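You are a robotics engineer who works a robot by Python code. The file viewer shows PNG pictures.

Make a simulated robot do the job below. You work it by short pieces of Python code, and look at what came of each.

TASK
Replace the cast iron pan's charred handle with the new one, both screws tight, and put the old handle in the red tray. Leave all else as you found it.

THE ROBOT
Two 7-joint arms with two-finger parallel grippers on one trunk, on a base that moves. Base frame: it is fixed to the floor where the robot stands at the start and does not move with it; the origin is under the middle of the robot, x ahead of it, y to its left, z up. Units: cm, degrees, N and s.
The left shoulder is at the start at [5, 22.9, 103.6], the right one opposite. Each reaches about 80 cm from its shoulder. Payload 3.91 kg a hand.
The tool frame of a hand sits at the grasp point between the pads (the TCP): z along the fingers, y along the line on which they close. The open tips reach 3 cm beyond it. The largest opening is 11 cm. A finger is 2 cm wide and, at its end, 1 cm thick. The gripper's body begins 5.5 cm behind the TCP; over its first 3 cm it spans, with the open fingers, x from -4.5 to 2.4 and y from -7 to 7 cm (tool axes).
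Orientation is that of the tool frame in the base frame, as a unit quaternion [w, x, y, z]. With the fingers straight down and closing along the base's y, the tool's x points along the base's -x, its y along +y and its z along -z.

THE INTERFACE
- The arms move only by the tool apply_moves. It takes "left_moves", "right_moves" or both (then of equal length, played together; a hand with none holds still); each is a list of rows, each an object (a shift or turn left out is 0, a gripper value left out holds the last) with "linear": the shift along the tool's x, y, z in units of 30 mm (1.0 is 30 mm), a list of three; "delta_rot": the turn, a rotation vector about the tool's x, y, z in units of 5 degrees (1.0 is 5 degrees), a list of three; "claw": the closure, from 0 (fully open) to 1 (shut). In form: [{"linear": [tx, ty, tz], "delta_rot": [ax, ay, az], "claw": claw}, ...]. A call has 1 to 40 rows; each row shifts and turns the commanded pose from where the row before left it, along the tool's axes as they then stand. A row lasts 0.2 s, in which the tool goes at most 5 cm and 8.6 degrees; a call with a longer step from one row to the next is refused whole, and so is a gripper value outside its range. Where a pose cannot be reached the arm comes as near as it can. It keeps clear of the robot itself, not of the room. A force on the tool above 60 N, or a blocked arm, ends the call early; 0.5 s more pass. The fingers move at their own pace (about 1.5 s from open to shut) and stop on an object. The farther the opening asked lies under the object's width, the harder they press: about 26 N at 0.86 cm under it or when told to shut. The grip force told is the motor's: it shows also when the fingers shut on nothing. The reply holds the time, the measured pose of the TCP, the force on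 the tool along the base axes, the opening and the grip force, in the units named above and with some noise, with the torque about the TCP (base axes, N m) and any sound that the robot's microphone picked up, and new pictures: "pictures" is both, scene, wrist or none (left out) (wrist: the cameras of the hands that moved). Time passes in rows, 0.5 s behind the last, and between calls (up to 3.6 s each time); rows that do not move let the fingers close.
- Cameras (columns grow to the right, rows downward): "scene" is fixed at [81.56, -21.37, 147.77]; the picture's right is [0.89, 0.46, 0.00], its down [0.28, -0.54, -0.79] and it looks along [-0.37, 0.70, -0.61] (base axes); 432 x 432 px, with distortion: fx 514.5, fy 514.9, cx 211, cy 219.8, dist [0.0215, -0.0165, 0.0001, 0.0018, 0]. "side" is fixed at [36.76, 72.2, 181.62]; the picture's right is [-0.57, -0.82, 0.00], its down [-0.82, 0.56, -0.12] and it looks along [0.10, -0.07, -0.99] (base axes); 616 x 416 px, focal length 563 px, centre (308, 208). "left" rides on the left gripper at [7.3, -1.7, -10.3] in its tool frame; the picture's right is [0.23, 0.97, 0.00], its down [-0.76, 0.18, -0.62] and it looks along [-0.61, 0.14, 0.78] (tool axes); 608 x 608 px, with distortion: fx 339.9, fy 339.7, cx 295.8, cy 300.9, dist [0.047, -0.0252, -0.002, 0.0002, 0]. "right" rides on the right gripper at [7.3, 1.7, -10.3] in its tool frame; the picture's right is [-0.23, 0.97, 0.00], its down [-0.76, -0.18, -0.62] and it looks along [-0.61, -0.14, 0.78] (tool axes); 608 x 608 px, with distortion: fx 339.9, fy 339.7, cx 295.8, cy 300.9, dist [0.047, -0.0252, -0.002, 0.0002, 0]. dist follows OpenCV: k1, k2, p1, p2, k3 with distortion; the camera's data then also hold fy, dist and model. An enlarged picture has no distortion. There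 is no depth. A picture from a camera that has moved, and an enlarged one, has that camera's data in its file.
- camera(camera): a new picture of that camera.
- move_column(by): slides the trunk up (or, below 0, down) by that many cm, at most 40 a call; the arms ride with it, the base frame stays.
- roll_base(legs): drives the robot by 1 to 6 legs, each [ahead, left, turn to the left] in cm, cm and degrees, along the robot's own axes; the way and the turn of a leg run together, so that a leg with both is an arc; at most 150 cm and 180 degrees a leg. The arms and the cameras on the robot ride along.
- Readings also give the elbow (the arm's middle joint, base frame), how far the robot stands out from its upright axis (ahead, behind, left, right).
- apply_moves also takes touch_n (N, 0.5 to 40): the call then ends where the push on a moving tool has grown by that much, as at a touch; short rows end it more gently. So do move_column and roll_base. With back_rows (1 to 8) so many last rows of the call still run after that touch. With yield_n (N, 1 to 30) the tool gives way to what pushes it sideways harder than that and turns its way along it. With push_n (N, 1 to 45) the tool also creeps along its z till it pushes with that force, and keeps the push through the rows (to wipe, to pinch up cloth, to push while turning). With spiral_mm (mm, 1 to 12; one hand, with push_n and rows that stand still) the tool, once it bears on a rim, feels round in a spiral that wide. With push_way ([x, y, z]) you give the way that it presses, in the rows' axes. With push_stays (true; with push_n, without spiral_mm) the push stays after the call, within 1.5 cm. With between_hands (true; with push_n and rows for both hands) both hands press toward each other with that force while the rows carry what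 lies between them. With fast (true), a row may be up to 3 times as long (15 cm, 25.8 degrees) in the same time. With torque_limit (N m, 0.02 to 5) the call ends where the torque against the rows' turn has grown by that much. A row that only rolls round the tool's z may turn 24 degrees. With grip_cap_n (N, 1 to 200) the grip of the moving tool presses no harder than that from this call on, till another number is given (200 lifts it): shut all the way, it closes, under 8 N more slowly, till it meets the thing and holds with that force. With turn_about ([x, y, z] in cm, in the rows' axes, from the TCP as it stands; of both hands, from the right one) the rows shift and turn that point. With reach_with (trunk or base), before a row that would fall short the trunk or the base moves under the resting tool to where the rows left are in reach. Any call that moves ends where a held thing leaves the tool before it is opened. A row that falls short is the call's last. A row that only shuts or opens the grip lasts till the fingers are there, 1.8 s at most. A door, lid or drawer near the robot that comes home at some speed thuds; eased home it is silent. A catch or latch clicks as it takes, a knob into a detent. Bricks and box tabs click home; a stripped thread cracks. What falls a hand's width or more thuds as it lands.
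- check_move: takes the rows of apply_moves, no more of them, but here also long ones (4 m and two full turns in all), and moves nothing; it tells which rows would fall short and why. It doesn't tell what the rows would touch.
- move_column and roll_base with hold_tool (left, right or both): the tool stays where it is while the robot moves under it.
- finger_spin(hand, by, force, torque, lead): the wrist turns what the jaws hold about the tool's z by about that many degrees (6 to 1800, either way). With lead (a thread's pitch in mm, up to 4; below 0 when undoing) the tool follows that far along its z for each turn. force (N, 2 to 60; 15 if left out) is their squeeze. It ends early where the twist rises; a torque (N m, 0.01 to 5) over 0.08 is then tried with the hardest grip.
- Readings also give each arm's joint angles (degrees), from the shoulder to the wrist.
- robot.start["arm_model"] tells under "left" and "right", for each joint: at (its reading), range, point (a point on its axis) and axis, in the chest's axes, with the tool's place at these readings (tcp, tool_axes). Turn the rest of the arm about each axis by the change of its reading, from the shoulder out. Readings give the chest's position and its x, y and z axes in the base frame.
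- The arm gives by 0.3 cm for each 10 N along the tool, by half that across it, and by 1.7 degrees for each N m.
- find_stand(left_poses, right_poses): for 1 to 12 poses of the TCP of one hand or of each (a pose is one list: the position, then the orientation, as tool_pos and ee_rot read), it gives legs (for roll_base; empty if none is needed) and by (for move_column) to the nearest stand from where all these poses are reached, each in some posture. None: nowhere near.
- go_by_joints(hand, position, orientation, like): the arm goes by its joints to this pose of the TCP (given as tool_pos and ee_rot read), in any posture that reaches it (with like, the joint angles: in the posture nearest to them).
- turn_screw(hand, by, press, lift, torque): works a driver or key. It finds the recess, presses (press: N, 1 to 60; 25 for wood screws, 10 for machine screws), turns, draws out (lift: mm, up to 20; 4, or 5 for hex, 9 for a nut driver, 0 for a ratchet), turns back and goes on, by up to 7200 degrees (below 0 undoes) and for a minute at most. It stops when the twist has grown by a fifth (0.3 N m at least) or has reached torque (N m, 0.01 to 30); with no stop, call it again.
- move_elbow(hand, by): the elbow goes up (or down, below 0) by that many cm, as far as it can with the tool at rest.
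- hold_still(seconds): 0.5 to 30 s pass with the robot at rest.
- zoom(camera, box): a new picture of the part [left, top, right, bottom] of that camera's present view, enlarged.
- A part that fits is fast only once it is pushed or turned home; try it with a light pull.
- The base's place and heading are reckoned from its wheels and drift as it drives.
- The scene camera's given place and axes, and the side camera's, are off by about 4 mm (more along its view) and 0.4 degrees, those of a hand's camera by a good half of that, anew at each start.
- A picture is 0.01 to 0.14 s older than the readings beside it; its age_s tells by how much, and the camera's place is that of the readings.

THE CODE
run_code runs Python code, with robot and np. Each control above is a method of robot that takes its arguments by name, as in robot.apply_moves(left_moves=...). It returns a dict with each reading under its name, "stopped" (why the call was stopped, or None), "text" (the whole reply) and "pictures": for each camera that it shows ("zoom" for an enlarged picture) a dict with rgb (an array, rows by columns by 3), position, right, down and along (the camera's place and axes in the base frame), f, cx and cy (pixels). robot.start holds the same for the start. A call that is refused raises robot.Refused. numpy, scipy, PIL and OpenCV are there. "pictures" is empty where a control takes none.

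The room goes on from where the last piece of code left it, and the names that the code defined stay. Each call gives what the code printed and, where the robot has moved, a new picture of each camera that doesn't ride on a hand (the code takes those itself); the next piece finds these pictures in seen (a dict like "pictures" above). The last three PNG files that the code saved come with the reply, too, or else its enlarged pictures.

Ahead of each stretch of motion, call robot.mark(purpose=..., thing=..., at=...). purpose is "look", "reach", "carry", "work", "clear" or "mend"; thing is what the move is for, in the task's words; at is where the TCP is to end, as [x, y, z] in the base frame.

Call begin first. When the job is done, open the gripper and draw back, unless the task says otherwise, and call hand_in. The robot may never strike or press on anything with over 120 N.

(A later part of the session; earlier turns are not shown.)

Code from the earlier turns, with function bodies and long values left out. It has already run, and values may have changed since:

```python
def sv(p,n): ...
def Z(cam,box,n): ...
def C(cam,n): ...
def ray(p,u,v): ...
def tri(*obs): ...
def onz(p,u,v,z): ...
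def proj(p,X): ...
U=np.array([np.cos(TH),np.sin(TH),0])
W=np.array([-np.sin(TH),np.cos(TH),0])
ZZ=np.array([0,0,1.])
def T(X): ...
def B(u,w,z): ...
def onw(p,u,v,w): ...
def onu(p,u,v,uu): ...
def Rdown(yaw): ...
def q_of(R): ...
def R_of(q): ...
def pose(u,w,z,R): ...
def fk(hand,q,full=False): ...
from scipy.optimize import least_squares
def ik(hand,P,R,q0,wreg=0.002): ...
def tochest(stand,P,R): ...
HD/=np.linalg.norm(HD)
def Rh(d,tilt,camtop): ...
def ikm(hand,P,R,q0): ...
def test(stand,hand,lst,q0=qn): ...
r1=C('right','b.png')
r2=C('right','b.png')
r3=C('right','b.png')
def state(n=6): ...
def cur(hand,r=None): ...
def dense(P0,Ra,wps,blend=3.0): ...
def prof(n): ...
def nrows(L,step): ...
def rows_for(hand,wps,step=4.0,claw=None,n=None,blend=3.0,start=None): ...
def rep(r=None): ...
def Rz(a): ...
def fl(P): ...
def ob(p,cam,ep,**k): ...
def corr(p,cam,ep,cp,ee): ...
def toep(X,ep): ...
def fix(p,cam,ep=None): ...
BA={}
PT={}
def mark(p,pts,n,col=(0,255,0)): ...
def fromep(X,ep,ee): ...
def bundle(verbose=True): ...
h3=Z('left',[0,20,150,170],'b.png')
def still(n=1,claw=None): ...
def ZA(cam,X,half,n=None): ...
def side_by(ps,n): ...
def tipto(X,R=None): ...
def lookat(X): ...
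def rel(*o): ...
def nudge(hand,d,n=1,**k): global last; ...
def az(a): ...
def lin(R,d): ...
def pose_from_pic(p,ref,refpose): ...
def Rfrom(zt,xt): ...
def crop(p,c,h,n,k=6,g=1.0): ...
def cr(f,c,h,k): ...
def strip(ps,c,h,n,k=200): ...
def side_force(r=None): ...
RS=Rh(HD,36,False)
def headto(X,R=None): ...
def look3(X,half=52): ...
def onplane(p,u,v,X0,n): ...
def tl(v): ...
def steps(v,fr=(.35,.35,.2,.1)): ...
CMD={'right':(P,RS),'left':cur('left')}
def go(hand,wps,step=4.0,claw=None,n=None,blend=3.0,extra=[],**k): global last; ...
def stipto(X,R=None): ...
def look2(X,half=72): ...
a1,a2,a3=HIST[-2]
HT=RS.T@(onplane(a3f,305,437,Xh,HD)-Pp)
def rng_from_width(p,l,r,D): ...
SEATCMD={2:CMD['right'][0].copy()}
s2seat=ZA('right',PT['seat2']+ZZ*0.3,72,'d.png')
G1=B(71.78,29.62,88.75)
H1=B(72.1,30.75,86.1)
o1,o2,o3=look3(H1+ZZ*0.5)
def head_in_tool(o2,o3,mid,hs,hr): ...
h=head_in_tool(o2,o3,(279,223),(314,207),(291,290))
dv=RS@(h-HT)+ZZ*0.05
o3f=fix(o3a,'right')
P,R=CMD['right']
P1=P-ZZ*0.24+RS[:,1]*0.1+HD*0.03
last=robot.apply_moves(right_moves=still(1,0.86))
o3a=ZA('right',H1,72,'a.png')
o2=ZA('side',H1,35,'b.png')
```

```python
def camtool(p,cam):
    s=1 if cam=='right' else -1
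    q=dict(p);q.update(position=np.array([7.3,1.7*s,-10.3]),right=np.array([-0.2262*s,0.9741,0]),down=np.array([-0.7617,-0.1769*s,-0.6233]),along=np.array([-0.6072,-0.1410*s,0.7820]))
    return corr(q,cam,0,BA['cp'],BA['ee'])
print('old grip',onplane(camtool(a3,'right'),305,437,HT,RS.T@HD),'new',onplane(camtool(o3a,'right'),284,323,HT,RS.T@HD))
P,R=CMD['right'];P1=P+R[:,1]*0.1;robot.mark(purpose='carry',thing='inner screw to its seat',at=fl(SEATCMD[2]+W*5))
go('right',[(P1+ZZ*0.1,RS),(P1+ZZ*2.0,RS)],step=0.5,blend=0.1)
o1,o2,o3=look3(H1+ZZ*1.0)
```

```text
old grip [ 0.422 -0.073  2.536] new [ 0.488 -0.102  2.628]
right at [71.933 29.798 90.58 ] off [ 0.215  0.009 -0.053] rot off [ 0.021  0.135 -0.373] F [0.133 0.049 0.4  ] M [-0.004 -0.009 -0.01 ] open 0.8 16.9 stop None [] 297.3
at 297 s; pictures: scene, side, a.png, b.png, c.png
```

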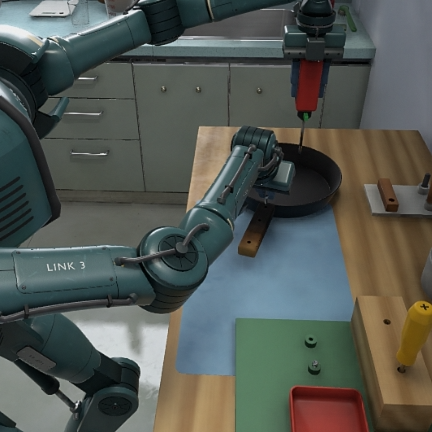

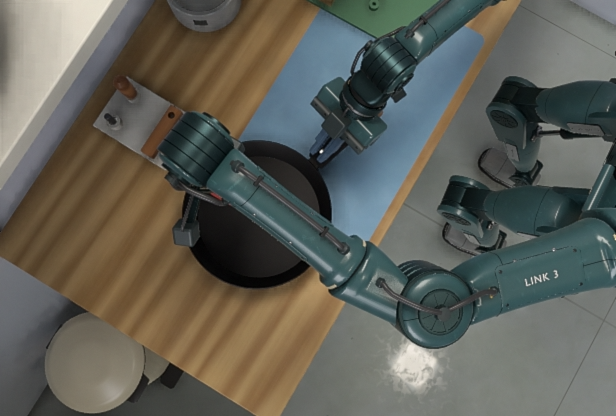

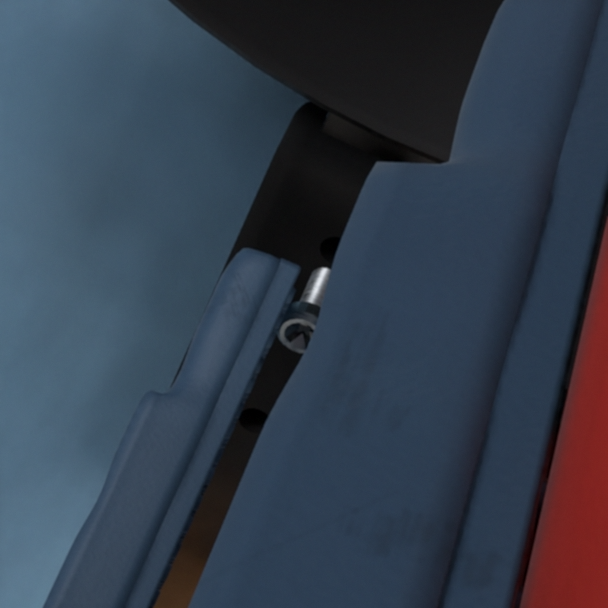

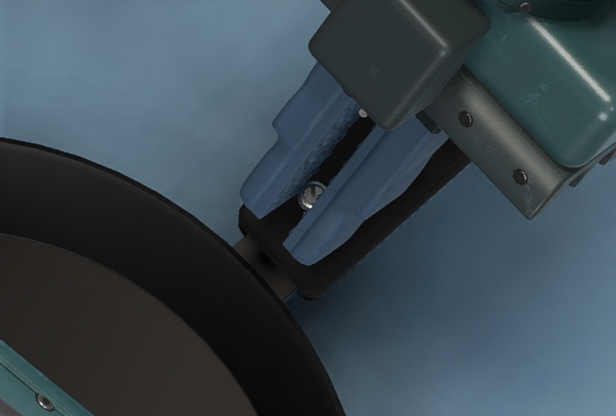

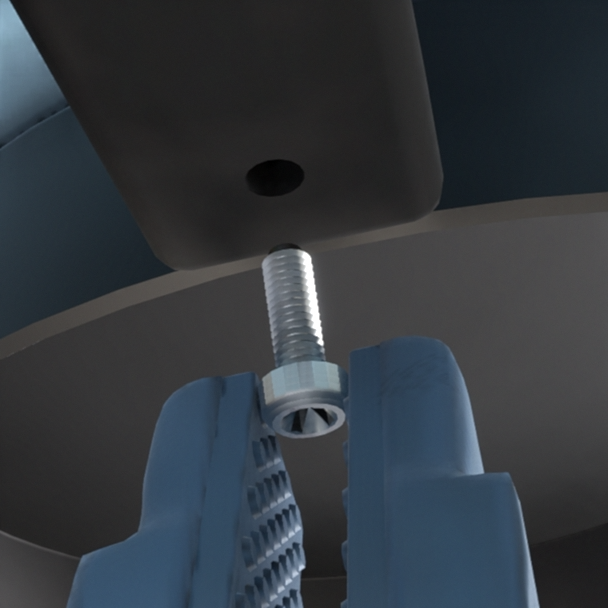

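```python
HOLE1=(o3,(275,177.5),cur('right'),CMD['right'][0].copy())
S1c=SEATCMD[2]+(PT['seat1']-PT['seat2'])+HD*0.3
P,R=CMD['right']
go('right',[(P+ZZ*1.0-HD*1.0,RS),(S1c+B(-2,10,6.5),RS),(S1c+ZZ*3.3,RS),(S1c+ZZ*1.4,RS)],step=3.0,blend=2.0,extra=still(2))
o3=ZA('right',PT['seat1']+ZZ*0.7,72,'c.png')
ref_side=ZA('side',B(70.5,26,85.4),45,'a.png');ref_scene=ZA('scene',B(70.5,26,85.4),36,'b.png');ref_left=ZA('left',B(71,28.5,85.4),52)
```

```text
right at [78.207 -0.881 86.62 ] off [ 0.122 -0.29  -0.239] rot off [-0.009  0.202 -0.265] F [ 0.133  0.049 -0.9  ] M [ 0.005 -0.013  0.   ] open 0.8 17.6 stop None [] 300.6
at 301 s; pictures: scene, side, c.png, a.png, b.png
```

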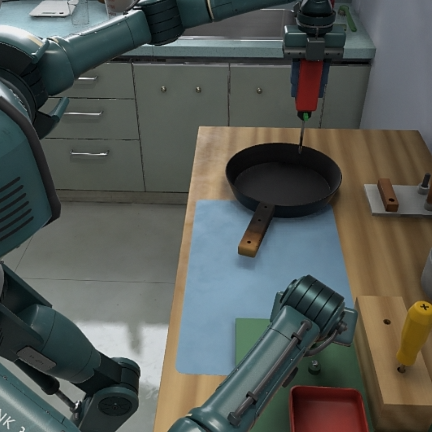

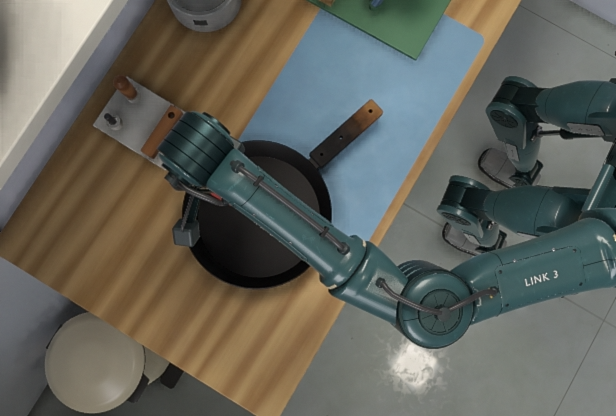

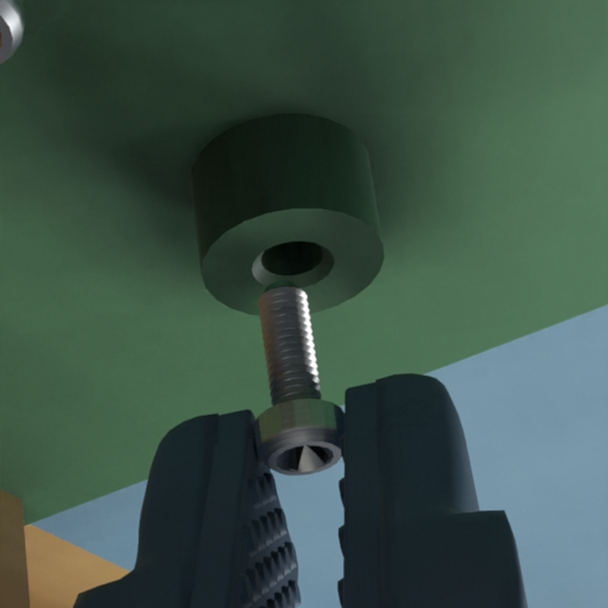

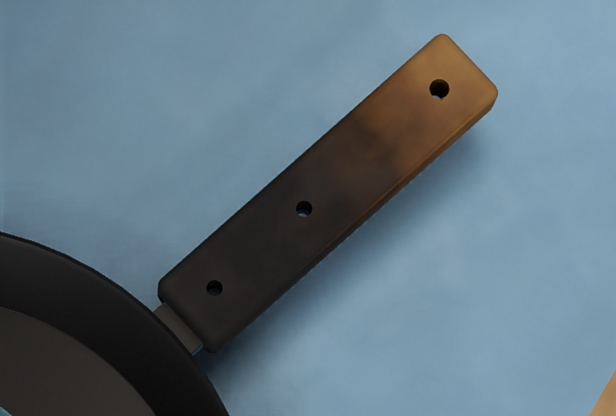

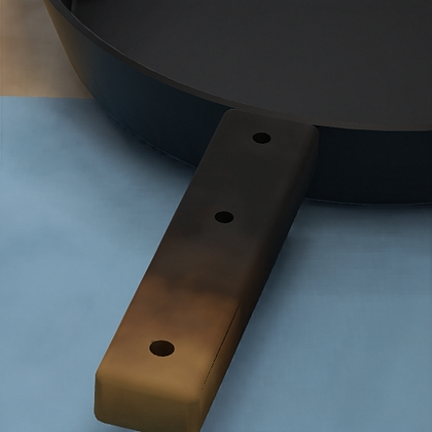

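```python
P,R=CMD['right'];P1=P+HD*0.05+RS[:,1]*0.1-ZZ*0.15
go('right',[(P1,RS),(P1-ZZ*1.28,RS)],step=0.35,blend=0.1,touch_n=5)
o3=ZA('right',PT['seat1']+ZZ*0.3,72,'c.png')
sf=fix(ref_side,'side');cf=fix(ref_scene,'scene')
OH=[tri((sf,*a),(cf,*b)) for a,b in (((214,288),(262,138)),((304,208.5),(224,217)),((439,89),(162,348)))]
for X,e in OH: print(T(X),e)
OH=[X for X,e in OH];dd=OH[0]-OH[2];print(np.degrees(np.arctan2(dd@W,dd@U)),np.degrees(dd[2]/np.linalg.norm(dd)),np.linalg.norm(dd))
for px in ((470,63),(182,318),(300,157),(357,222)): X=onz(sf,*px,85.2);print(T(X),(X-OH[0])@HD,(X-OH[0])@RS[:,1])
```

```text
right at [78.093 -0.674 85.28 ] off [ 0.089 -0.16  -0.149] rot off [ 0.021  0.135 -0.373] F [-0.523 -0.42  -0.6  ] M [0.036 0.006 0.03 ] open 0.8 16.9 stop None [] 302.2
[72.16  30.468 85.321] [0.014, 0.014]
[70.736 26.079 85.347] [0.009, 0.009]
[68.593 19.422 85.37 ] [0.009, 0.009]
72.10268610729311 -0.24117061646347943 11.607018122452887
[68.069 17.874 85.2  ] -13.238474515595517 0.261005167480468
[72.626 32.058 85.2  ] 1.6570138451979828 0.015904234614248447
[71.87  24.371 85.2  ] -5.918041216134113 -1.4913180668893846
[68.732 25.484 85.2  ] -5.764169839865819 1.8346635741878905
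at 302 s; pictures: scene, side, c.png
```

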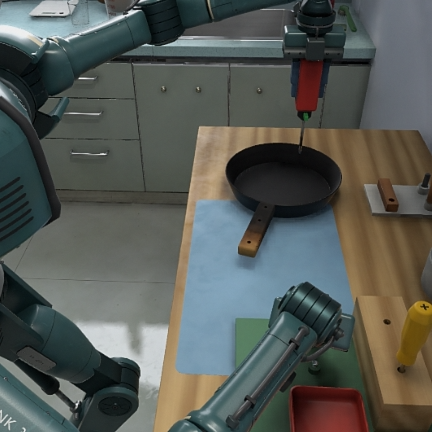

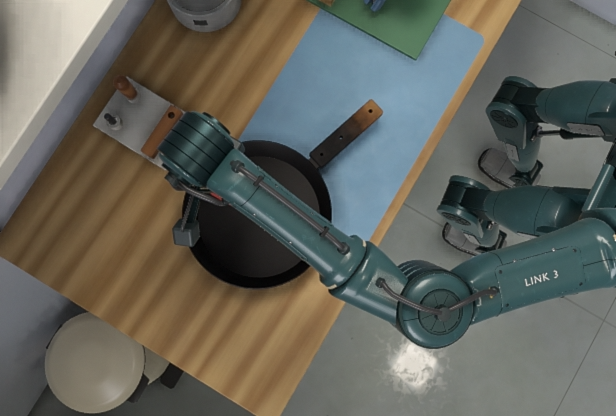

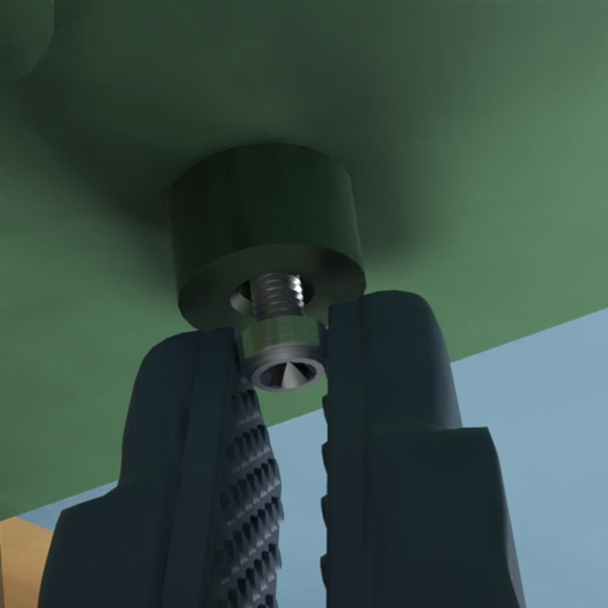

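```python
SEATCMD[1]=CMD['right'][0].copy();P,R=CMD['right']
robot.mark(purpose='clear',thing='inner screw',at=fl(P+ZZ*2))
last=robot.apply_moves(right_moves=still(1,0.8));s1seat=ZA('right',PT['seat1']+ZZ*0.3,72)
HD2=az(72.2);RG=Rh(HD2,25,False)
GH=OH[0]+W*0.1-HD2*9.57;GH[2]=86.6
robot.mark(purpose='reach',thing='charred handle',at=fl(GH))
go('right',[(P+ZZ*4.5,RS),(GH+ZZ*4.5-HD2*1.5,RG),(GH,RG)],step=3.0,blend=1.8,claw=0.5,extra=still(2));print(last['right_joint angles'])
o3=C('right','c.png');o2=ZA('side',B(70.5,26,85.4),45,'b.png');sv(s1seat,'a.png')
r1f=fix(r1,'right',0);r2f=fix(r2,'right',1)
print('mill base',[T(onz(r2f,*px,80)) for px in ((2,176),(60,205),(107,275))],[T(onz(r1f,*px,80)) for px in ((230,323),(296,347),(180,345))])
print('mill rim',[[T(onz(r2f,*px,z)) for px in ((2,200),(90,295),(40,343))] for z in (84,86)])
```

```text
right at [69.245 21.227 86.47 ] off [ 0.01  -0.229 -0.13 ] rot off [ 0.147  0.05  -0.234] F [ 0.489  0.105 -0.1  ] M [ 0.027 -0.013  0.02 ] open 5.51 0.0 stop None [] 305.9
[66.4, -7.7, -80.9, 71.8, 61.0, -68.8, 7.2]
mill base [array([ 62.977, -44.   ,  80.   ]), array([ 68.571, -40.813,  80.   ]), array([ 79.094, -43.666,  80.   ])] [array([ 61.381, -45.721,  80.   ]), array([ 72.618, -40.64 ,  80.   ]), array([ 59.699, -56.269,  80.   ])]
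mill rim [[array([ 65.039, -42.861,  84.   ]), array([ 79.302, -44.693,  84.   ]), array([ 82.783, -58.981,  84.   ])], [array([ 65.09 , -40.907,  86.   ]), array([ 78.6  , -42.642,  86.   ]), array([ 81.897, -56.175,  86.   ])]]
at 306 s; pictures: scene, side, c.png, b.png, a.png
```

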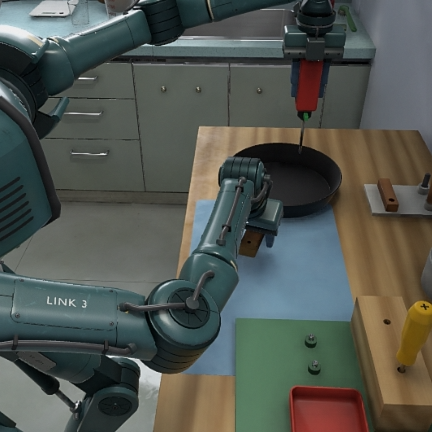

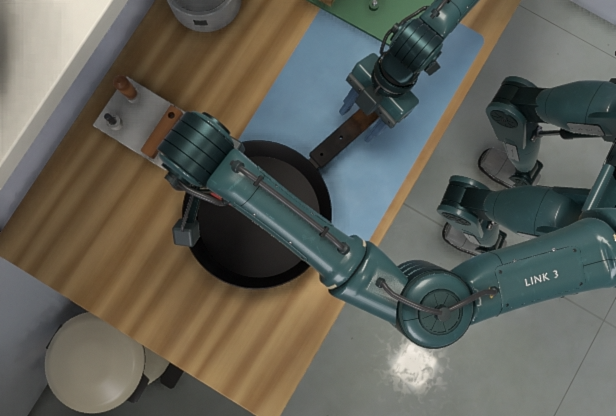

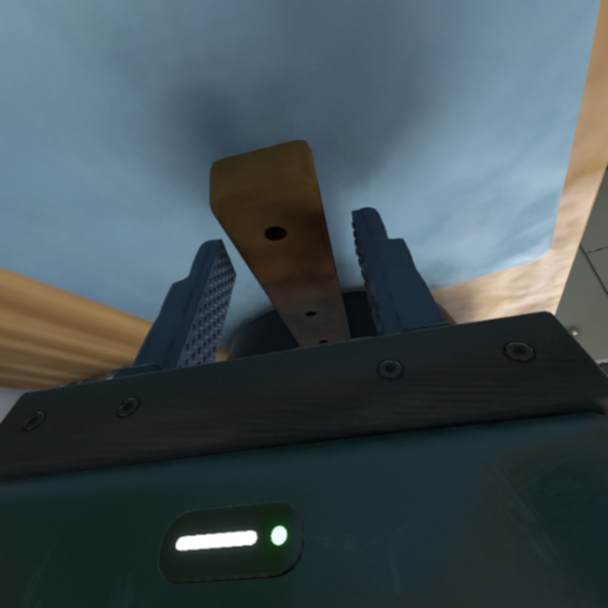

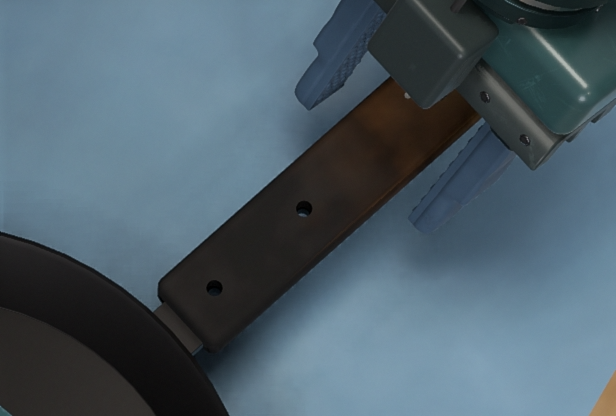

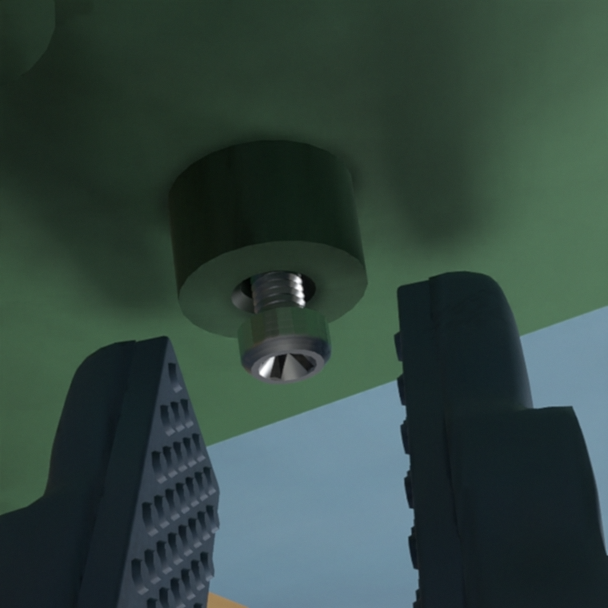

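```python
ct=camtool(o3,'right');P,R=cur('right');up=R.T@ZZ;top=R.T@(ZZ*(85.38-P[2]))
hs=[onplane(ct,*px,top,up) for px in ((275.3,233.3),(310.8,313.7))];print(hs,np.linalg.norm(hs[0]-hs[1]))
y=(0.6*hs[0][1]+0.4*hs[1][1])+0.08;print(y);assert abs(y)<0.4
P,R=CMD['right'];go('right',[(P+R[:,1]*y,RG)],n=1,extra=still(1,1.0),grip_cap_n=200)
OLDG=(cur('right'),CMD['right'][0].copy());old_in_hand=Z('right',[170,130,400,360],'a.png')
P,R=CMD['right'];robot.mark(purpose='work',thing='charred handle',at=fl(P-HD2*9))
go('right',[(P-HD2*3,RG)],step=0.5,touch_n=7)
o2=ZA('side',B(70.5,26,85.4),45,'b.png')
```

```text
[array([ 2.009, -0.053,  0.262]), array([-4.389, -0.002,  3.262])] 7.066056861277631
0.047299958405659856
right at [69.269 21.469 86.52 ] off [ 0.079 -0.001 -0.08 ] rot off [ 0.147  0.05  -0.234] F [0.781 0.741 0.   ] M [-0.014  0.017 -0.01 ] open 3.36 26.2 stop None [] 306.9
right at [68.326 18.678 86.48 ] off [ 0.053  0.064 -0.12 ] rot off [ 0.352  0.14  -0.201] F [0.013 0.985 0.8  ] M [ 0.046 -0.043  0.13 ] open 3.36 26.7 stop None [] 308.8
at 309 s; pictures: scene, side, a.png, b.png
```

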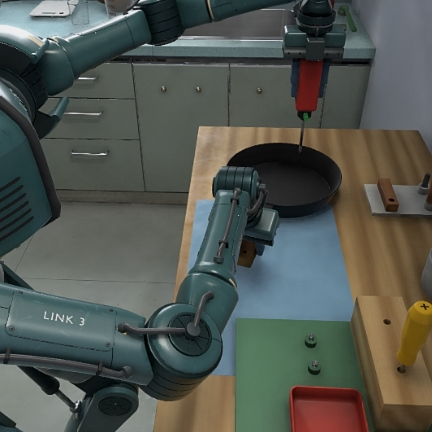

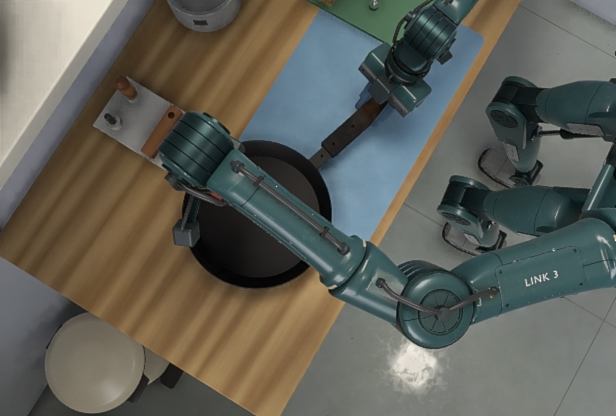

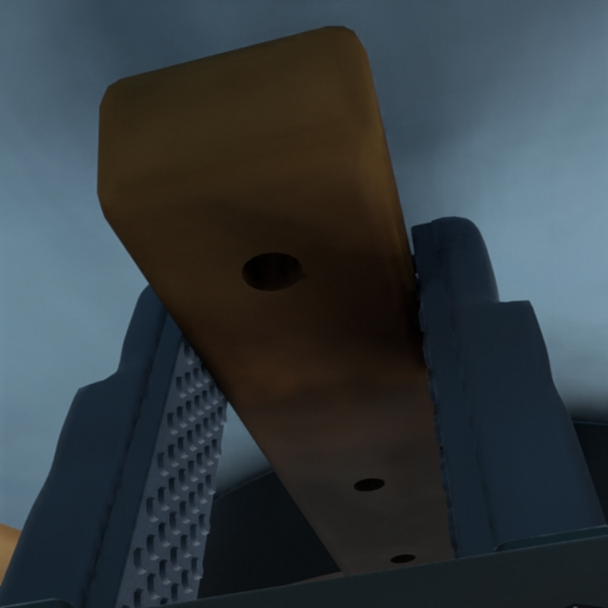

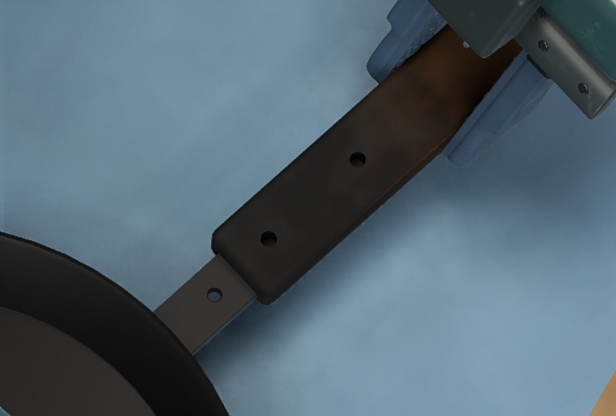

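```python
P,R=CMD['right'];go('right',[(P-HD2*7.5,RG)],step=1.2)
OLDOFF=(cur('right'),CMD['right'][0].copy())
t_side=ZA('side',B(70.5,26,85.0),40,'b.png');t_right=Z('right',[230,250,380,400],'c.png');t_left=ZA('left',B(70.3,24,85),52,'a.png')
```

```text
right at [66.112 11.518 86.37 ] off [ 0.132  0.045 -0.23 ] rot off [ 0.147  0.05  -0.234] F [ 0.049 -0.133  0.3  ] M [-0.058 -0.006 -0.02 ] open 3.36 25.6 stop None [] 311.1
at 311 s; pictures: scene, side, b.png, c.png, a.png
```

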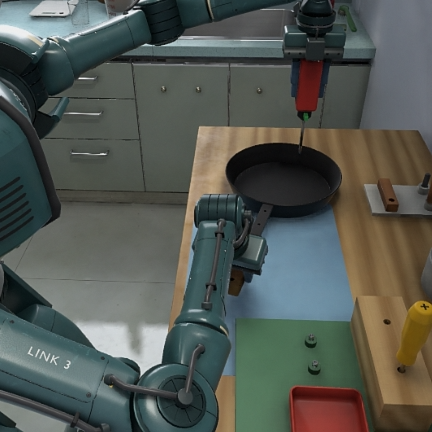

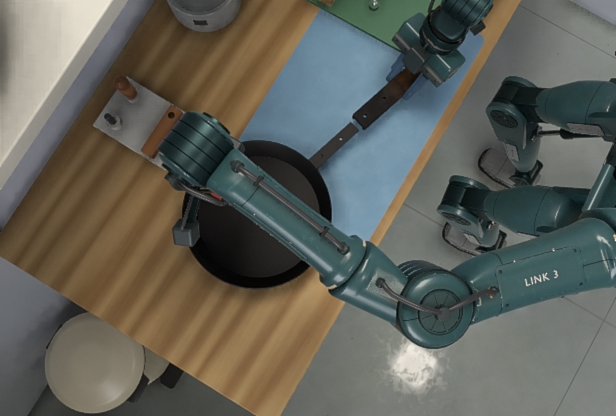

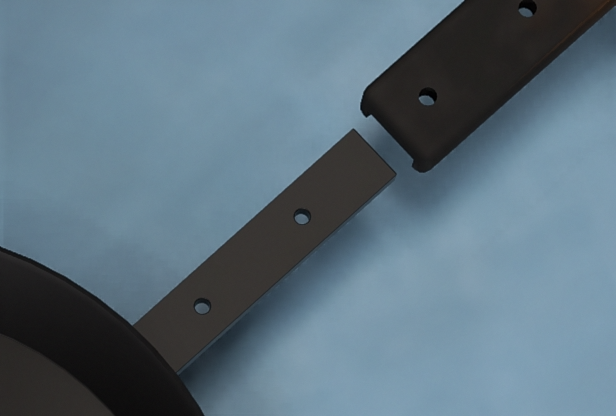

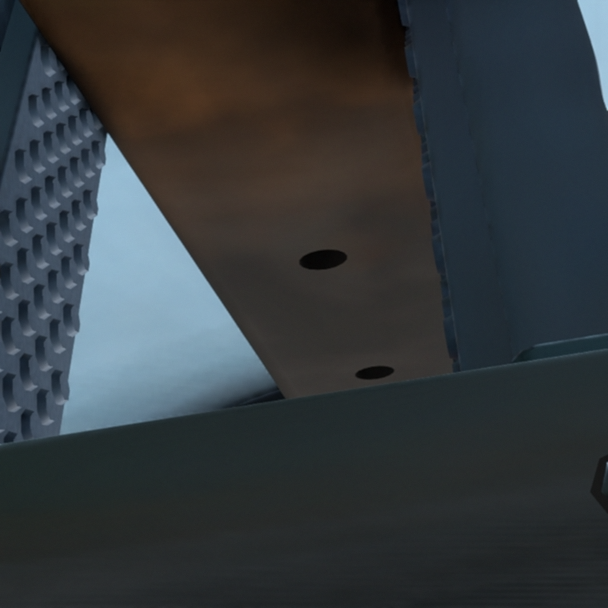

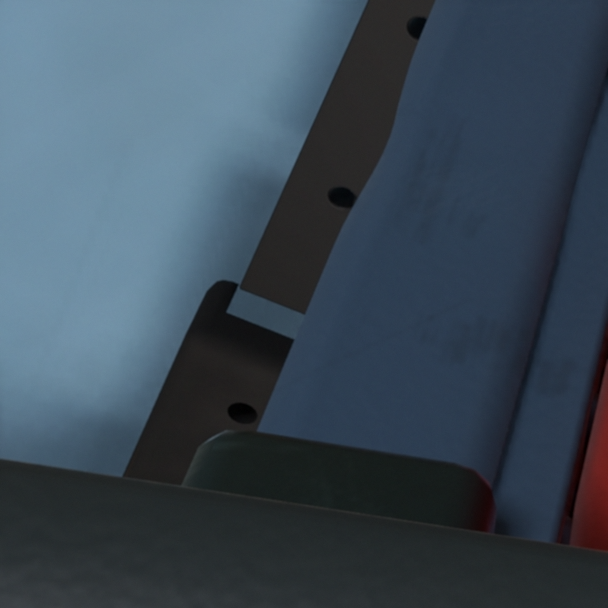

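```python
r3f=fix(r3,'right',2);cs=[T(onz(r3f,*px,83.2)) for px in ((144,211),(293,135),(329,217),(191,278))];print(cs,np.mean(cs,0))
dT=az(86);RT=Rh(dT,25,False);c=np.mean(cs,0);PTr=B(c[0],c[1],84.7)-dT*3.75
P,R=CMD['right'];robot.mark(purpose='carry',thing='old handle to the red tray',at=fl(PTr))
go('right',[(P+ZZ*4-HD2*3,RG),(PTr+ZZ*6.5,RT),(PTr+ZZ*3,RT)],step=3.5,blend=2.0)
u1=C('right','a.png');tang_scene=ZA('scene',B(70.5,26,84.5),36,'b.png')
```

```text
[array([ 73.693, -29.533,  83.2  ]), array([74.064, -9.859, 83.2  ]), array([84.068, -9.996, 83.2  ]), array([ 83.98 , -30.529,  83.2  ])] [ 78.951 -19.979  83.2  ]
right at [ 78.543 -23.842  87.62 ] off [-0.146 -0.122 -0.08 ] rot off [-0.008  0.058 -0.248] F [ 0.022 -0.67  -1.   ] M [ 0.008  0.018 -0.02 ] open 3.36 25.8 stop None [] 314.5
at 314 s; pictures: scene, side, a.png, b.png
```

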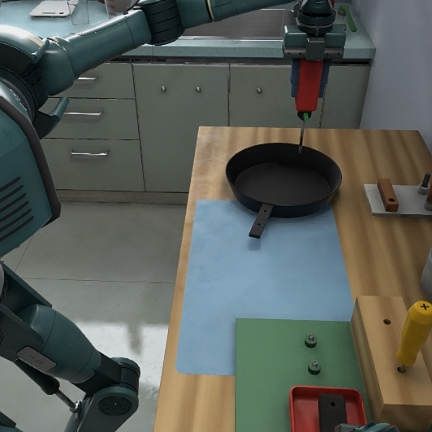

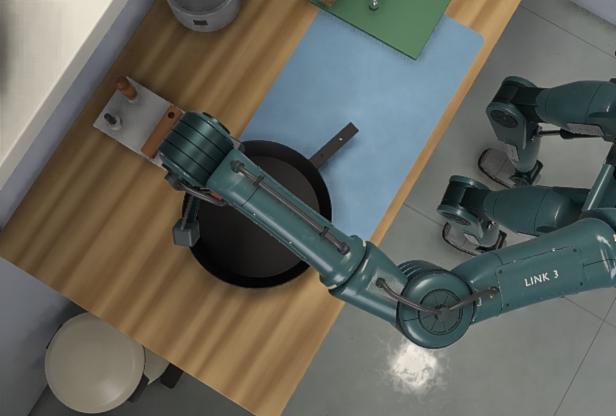

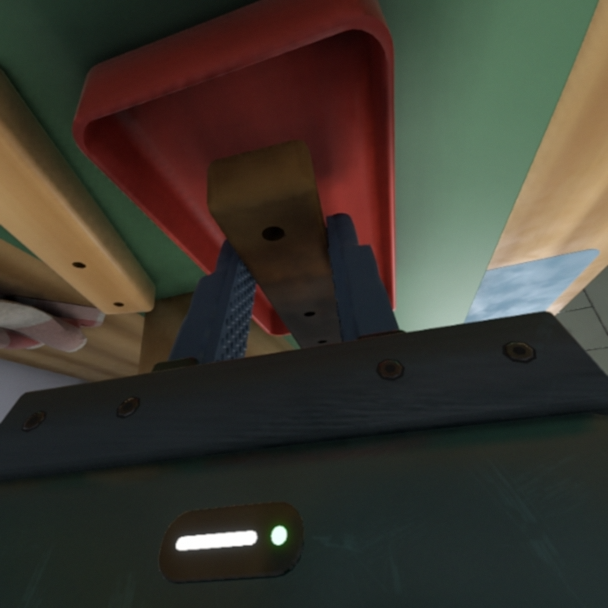

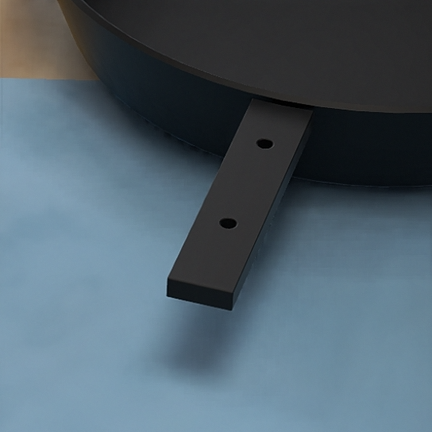

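```python
u2=Z('right',[45,230,149,334],'a.png')
go('right',[(PTr-ZZ*0.5,RT)],step=0.5,touch_n=2.5)
u3=C('right','b.png')
TG=[tri((fix(t_side,'side'),*a),(fix(tang_scene,'scene'),*b)) for a,b in (((202,306),(264.5,143.5)),((302,216),(228,223.5)),((353,129),(233,293)),((396,174),(167.5,279)))]
for X,e in TG: print(T(X),e)
TG=[X for X,e in TG];dd=TG[0]-(TG[2]+TG[3])/2;print(np.degrees(np.arctan2(dd@W,dd@U)),np.linalg.norm(dd),np.linalg.norm(TG[2]-TG[3]))
```

```text
right at [ 78.623 -23.669  84.53 ] off [0. 0. 0.] rot off [0. 0. 0.] F [-0.14   0.174  0.6  ] M [-0.001  0.045 -0.01 ] open 3.36 26.2 stop stopped in row 9 (right hand): the force on the tool changed by as much as was asked; the commanded pose now lies on the row's line, as far along as the tool got [] 316.8
[72.102 30.481 84.311] [0.005, 0.005]
[70.72  26.074 84.323] [0.003, 0.003]
[70.746 22.555 84.299] [0.022, 0.022]
[68.683 23.185 84.294] [0.004, 0.004]
72.58792973084526 7.976659808338237 2.1564457913852046
at 317 s; pictures: scene, side, a.png, b.png
```

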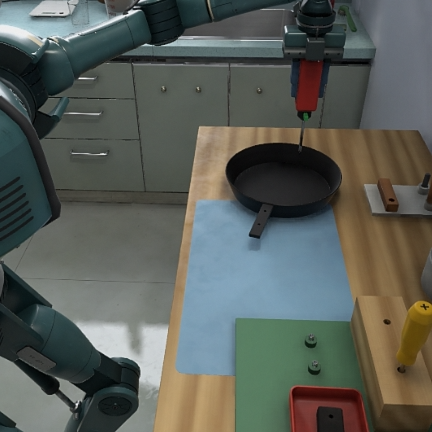

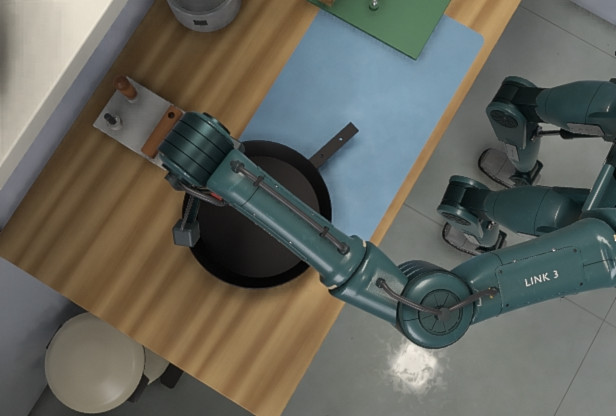

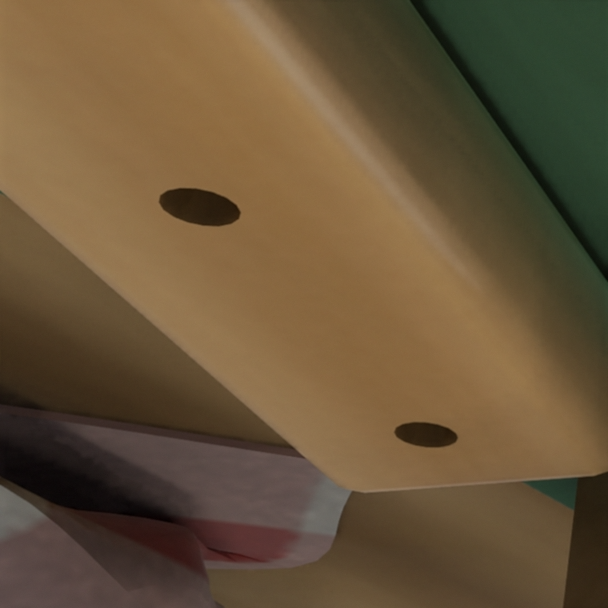

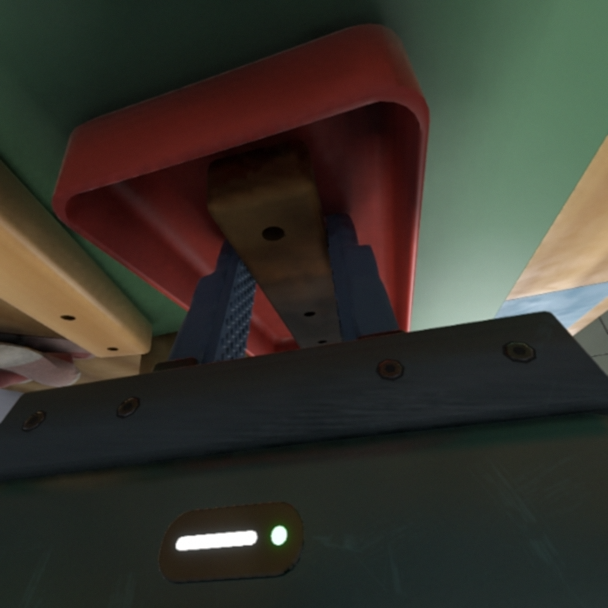

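```python
u2f=fix(u2,'right');print(T(onz(u2f,426,434.5,83.25)),T(onz(u2f,200,207,83.25)),T(PT['nh1']),T(PT['nh2']))
ND=az(72.3);RN=Rh(ND,25,False);GN=PT['nh1']-ND*9.57;GN[2]=83.27+1.25
CMD['right']=(np.r_[PTr[:2],84.55],RT);P,R=CMD['right']
robot.mark(purpose='clear',thing='old handle',at=fl(P+ZZ*4))
last=robot.apply_moves(right_moves=still(1,0.57))
robot.mark(purpose='reach',thing='new handle',at=fl(GN))
go('right',[(P+ZZ*4.8,RT),(GN+ZZ*4.8,RN),(GN+ZZ*2.9,RN)],step=2.5,blend=1.5,extra=still(2));print(last['right_joint angles'])
u4=C('right','a.png');u5=Z('right',[170,90,400,320],'b.png')
```

```text
[ 91.211 -18.532  83.25 ] [ 89.873 -22.886  83.25 ] [ 90.991 -18.667  83.284] [ 89.593 -23.036  83.297]
right at [ 88.003 -27.852  87.5  ] off [-0.078 -0.068  0.08 ] rot off [-0.023  0.097 -0.258] F [-0.111 -0.72   0.9  ] M [-0.006  0.036  0.01 ] open 4.73 0.1 stop None [] 319.7
[68.6, 38.6, -64.4, 51.5, 92.0, -77.0, -63.6]
at 320 s; pictures: scene, side, a.png, b.png
```

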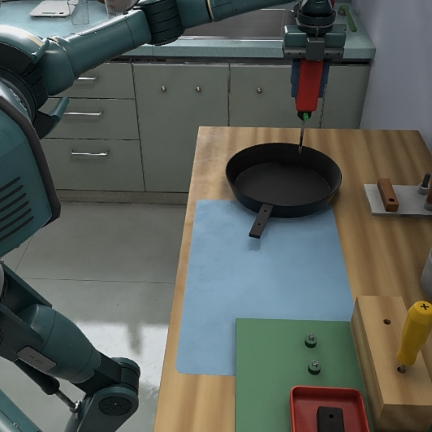

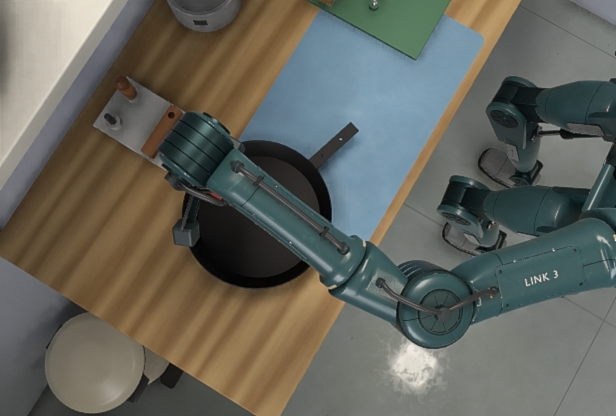

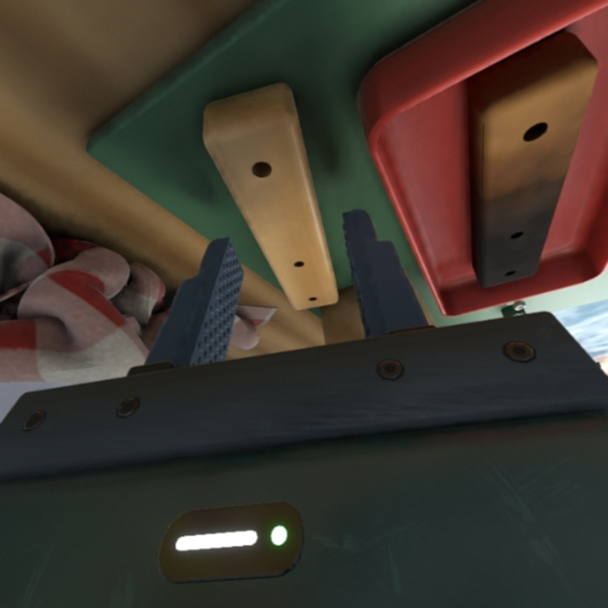

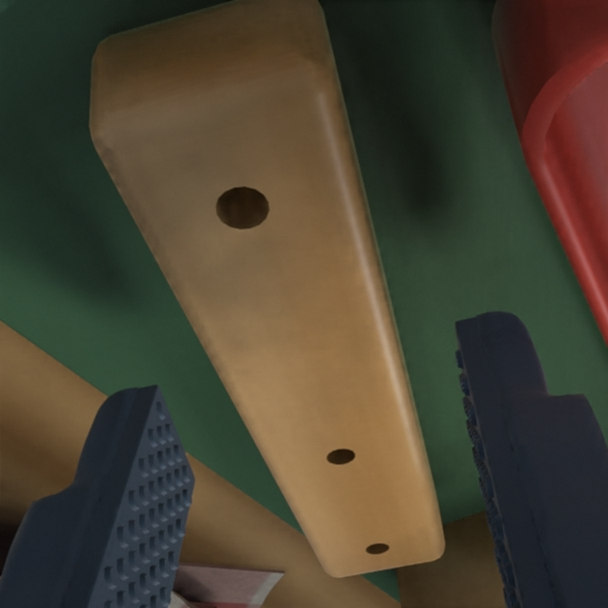

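```python
def line3(obs,up,wl=1.0):
    "obs: [(pic,pixel)] for hole 1, hole 2, hanging hole; tool frame"
    def pts(x):
        d=x[3:]/np.linalg.norm(x[3:]);return [x[:3]-d*s for s in (0,4.6,11.6)],d
    def f(x):
        X,d=pts(x);return np.r_[np.concatenate([proj(camtool(p,'right'),Xi)-px for (p,px),Xi in zip(obs,X)]),np.linalg.norm(x[3:])-1,wl*np.degrees(d@up)]
    s=least_squares(f,[-8.5,0,5,-.9,0,.42]);X,d=pts(s.x);print('res',s.fun.round(1));return X,d
up=RG.T@ZZ;fw=RG.T@HD2
def fyu(X): return np.array([X@fw,X[1],X@up])
Xo,do=line3([(old_in_hand,(403,558.5)),(old_in_hand,(369,485)),(old_in_hand,(272.5,271.5))],up);print([fyu(x) for x in Xo],np.degrees(fyu(do)))
Xn,dn=line3([(u5,(377.5,549)),(u5,(341,456.5)),(u5,(243,207.5))],up);print([fyu(x) for x in Xn],np.degrees(fyu(dn)))
mo=(Xo[1]+Xo[2])/2;mn=(Xn[1]+Xn[2])/2;dv=RN@(mn-mo);yaw=np.degrees(dn[1]-do[1]);print(T(dv),yaw)
assert np.linalg.norm(dv[:2])<0.7 and -3.4<dv[2]<-2.5 and abs(yaw)<3
P,R=CMD['right'];RN2=Rz(yaw)@RN
go('right',[(P+np.r_[dv[:2],-0.8],RN2),(P+dv,RN2)],step=0.9,blend=0.5,extra=still(1,1.0))
new_in_hand=Z('right',[170,130,400,360],'a.png')
```

```text
res [-0.2  0.2  0.2 -0.3 -0.1  0.1  0.  -0.3]
[array([ 9.715,  0.001, -1.006]), array([ 5.115, -0.034, -0.983]), array([-1.884, -0.088, -0.947])] [57.293  0.443 -0.294]
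res [-0.  -0.   0.1  0.  -0.  -0.   0.   0.1]
[array([ 9.947, -0.276, -4.265]), array([ 5.347, -0.319, -4.272]), array([-1.652, -0.384, -4.282])] [57.293  0.533  0.086]
[ 0.347  0.133 -3.312] 0.08971808067961713
right at [ 88.297 -27.811  84.05 ] off [-0.131 -0.159 -0.058] rot off [ 0.032 -0.028 -0.282] F [0.418 0.909 2.2  ] M [0.017 0.036 0.01 ] open 3.35 25.9 stop None [] 322.0
at 322 s; pictures: scene, side, a.png
```

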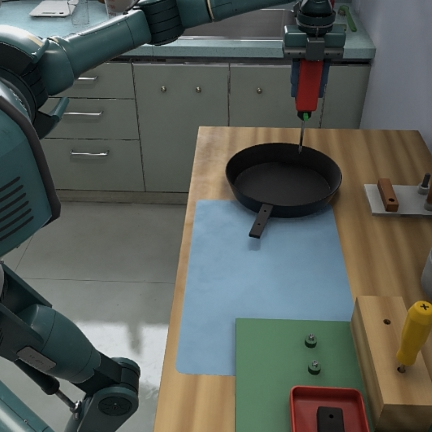

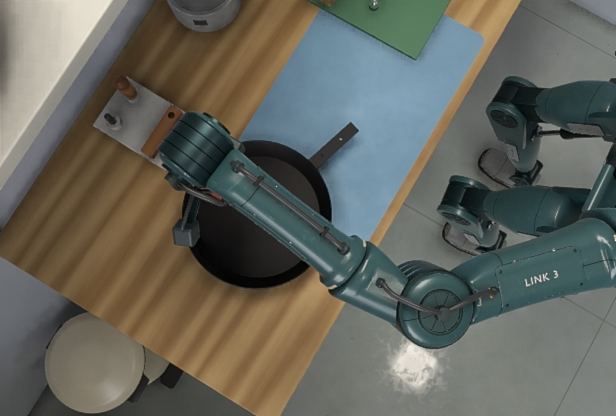

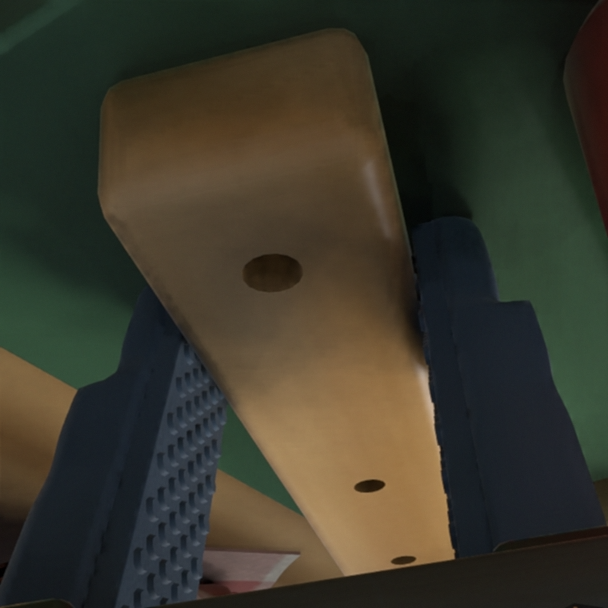

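```python
P,R=CMD['right'];GF=OLDG[1]
robot.mark(purpose='carry',thing="new handle to the pan's tang",at=fl(GF))
go('right',[(P+ZZ*5.8-ND*0.5,RN2),(B(73,-24,91),RN2),(GF-HD2*2.5+ZZ*4.2,RG),(GF-HD2*0.6+ZZ*1.9,RG)],step=3.3,blend=2.0,extra=still(2))
v2=ZA('side',B(70.5,26,85.4),45,'b.png');v1=ZA('left',B(71,28.5,85.4),52,'a.png');v3=Z('right',[170,130,400,360],'c.png')
```

```text
right at [ 82.453 -26.972  90.16 ] off [0. 0. 0.] rot off [0. 0. 0.] F [ 0.258  0.322 -0.2  ] M [-0.013 -0.005 -0.06 ] open 0.03 18.4 stop stopped in row 5 (right hand): the held thing left the tool; the commanded pose is now the measured one [] 323.3
at 323 s; pictures: scene, side, b.png, a.png, c.png
```

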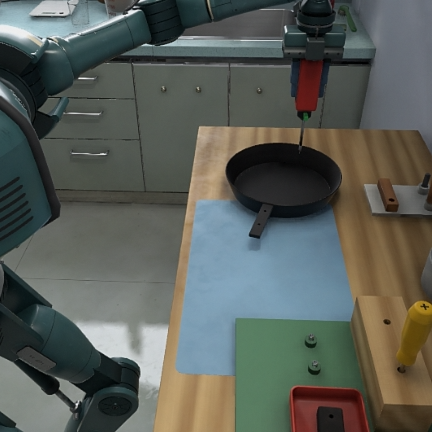

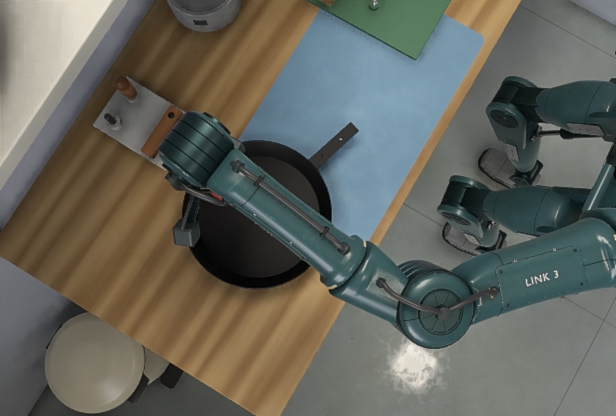

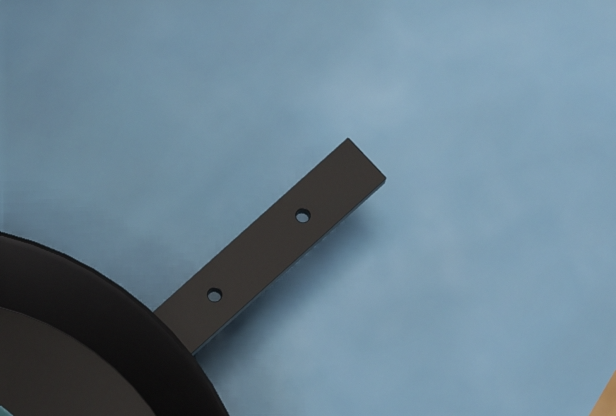

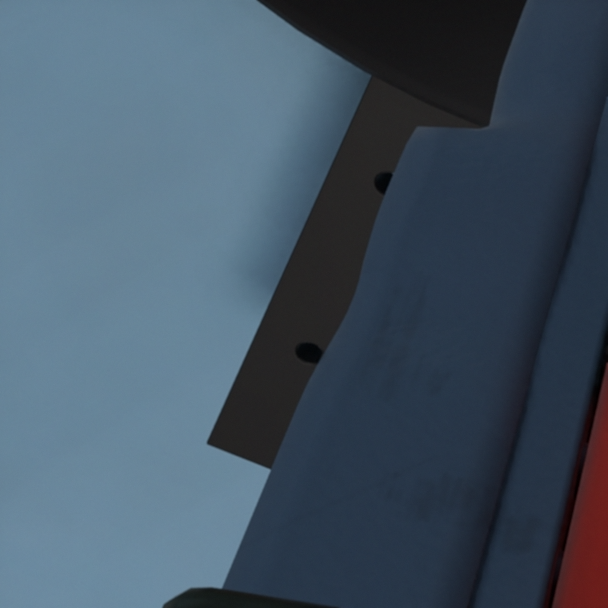

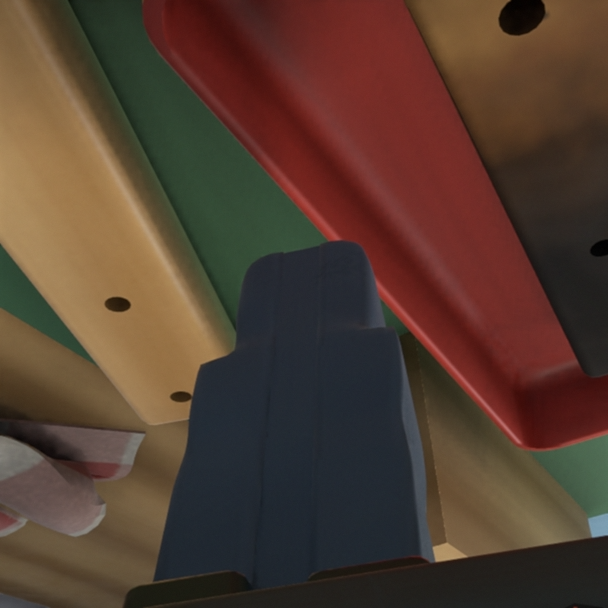

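```python
print(last['text'])
w1=C('right','a.png');w2=Z('right',[60,40,300,280],'b.png')
v3f=fix(v3,'right');u5f=fix(u5,'right')
print(T(onz(v3f,181,396.5,83.15)),T(onz(v3f,117.5,304,83.15)));print(T(onz(u5f,377.5,549,83.15)),T(onz(u5f,341,456.5,83.15)),T(onz(u5f,243,207.5,83.15)))
crop(h3,(480,420),70,'c.png',5,.5)
```

```text
t: 323.3
left_tool_pos: [53.72, 74.03, 106.22]
left_ee_rot: [-0.002, 0.54, 0.841, 0.0]
left_wrist_force: [-0.7, -0.3, -2.6]
left_moment: [0.02, 0.0, -0.01]
left_opening: 4.21
left_grip_force: 26.5
left_joint angles: [98.1, 48.5, -82.4, 56.8, 86.8, -104.5, -83.8]
left_elbow: [26.65, 63.13, 117.82]
right_tool_pos: [86.18, 9.95, 90.16]
right_ee_rot: [-0.145, 0.729, -0.65, -0.159]
right_wrist_force: [0.1, 0.4, -0.2]
right_moment: [-0.01, -0.01, -0.06]
right_opening: 0.03
right_grip_force: 18.4
right_joint angles: [66.3, 50.5, -64.9, 75.5, 92.9, -75.9, -50.7]
right_elbow: [65.71, -18.93, 106.59]
right joints allow a turn about the tool's z of: [220.0, -120.0]
trunk travel left (down, up): [-36.5, 13.8]
robot x, y, heading: [23.26, 11.41, 26.6]
stands out: [61.5, 29.5, 52.8, 52.4]
chest position: [23.03, 10.95, 114.47]
chest axes: [[0.8942, 0.4477, 0.0001], [-0.4477, 0.8942, -0.0002], [-0.0002, 0.0001, 1.0]]
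stops so far: 1
stopped in row 5 (right hand): the held thing left the tool; the commanded pose is now the measured one
[ 91.239 -18.968  83.15 ] [ 89.734 -23.288  83.15 ]
[ 91.336 -18.443  83.15 ] [ 89.955 -22.842  83.15 ] [ 87.849 -29.538  83.15 ]
at 323 s; pictures: a.png, b.png, c.png
```

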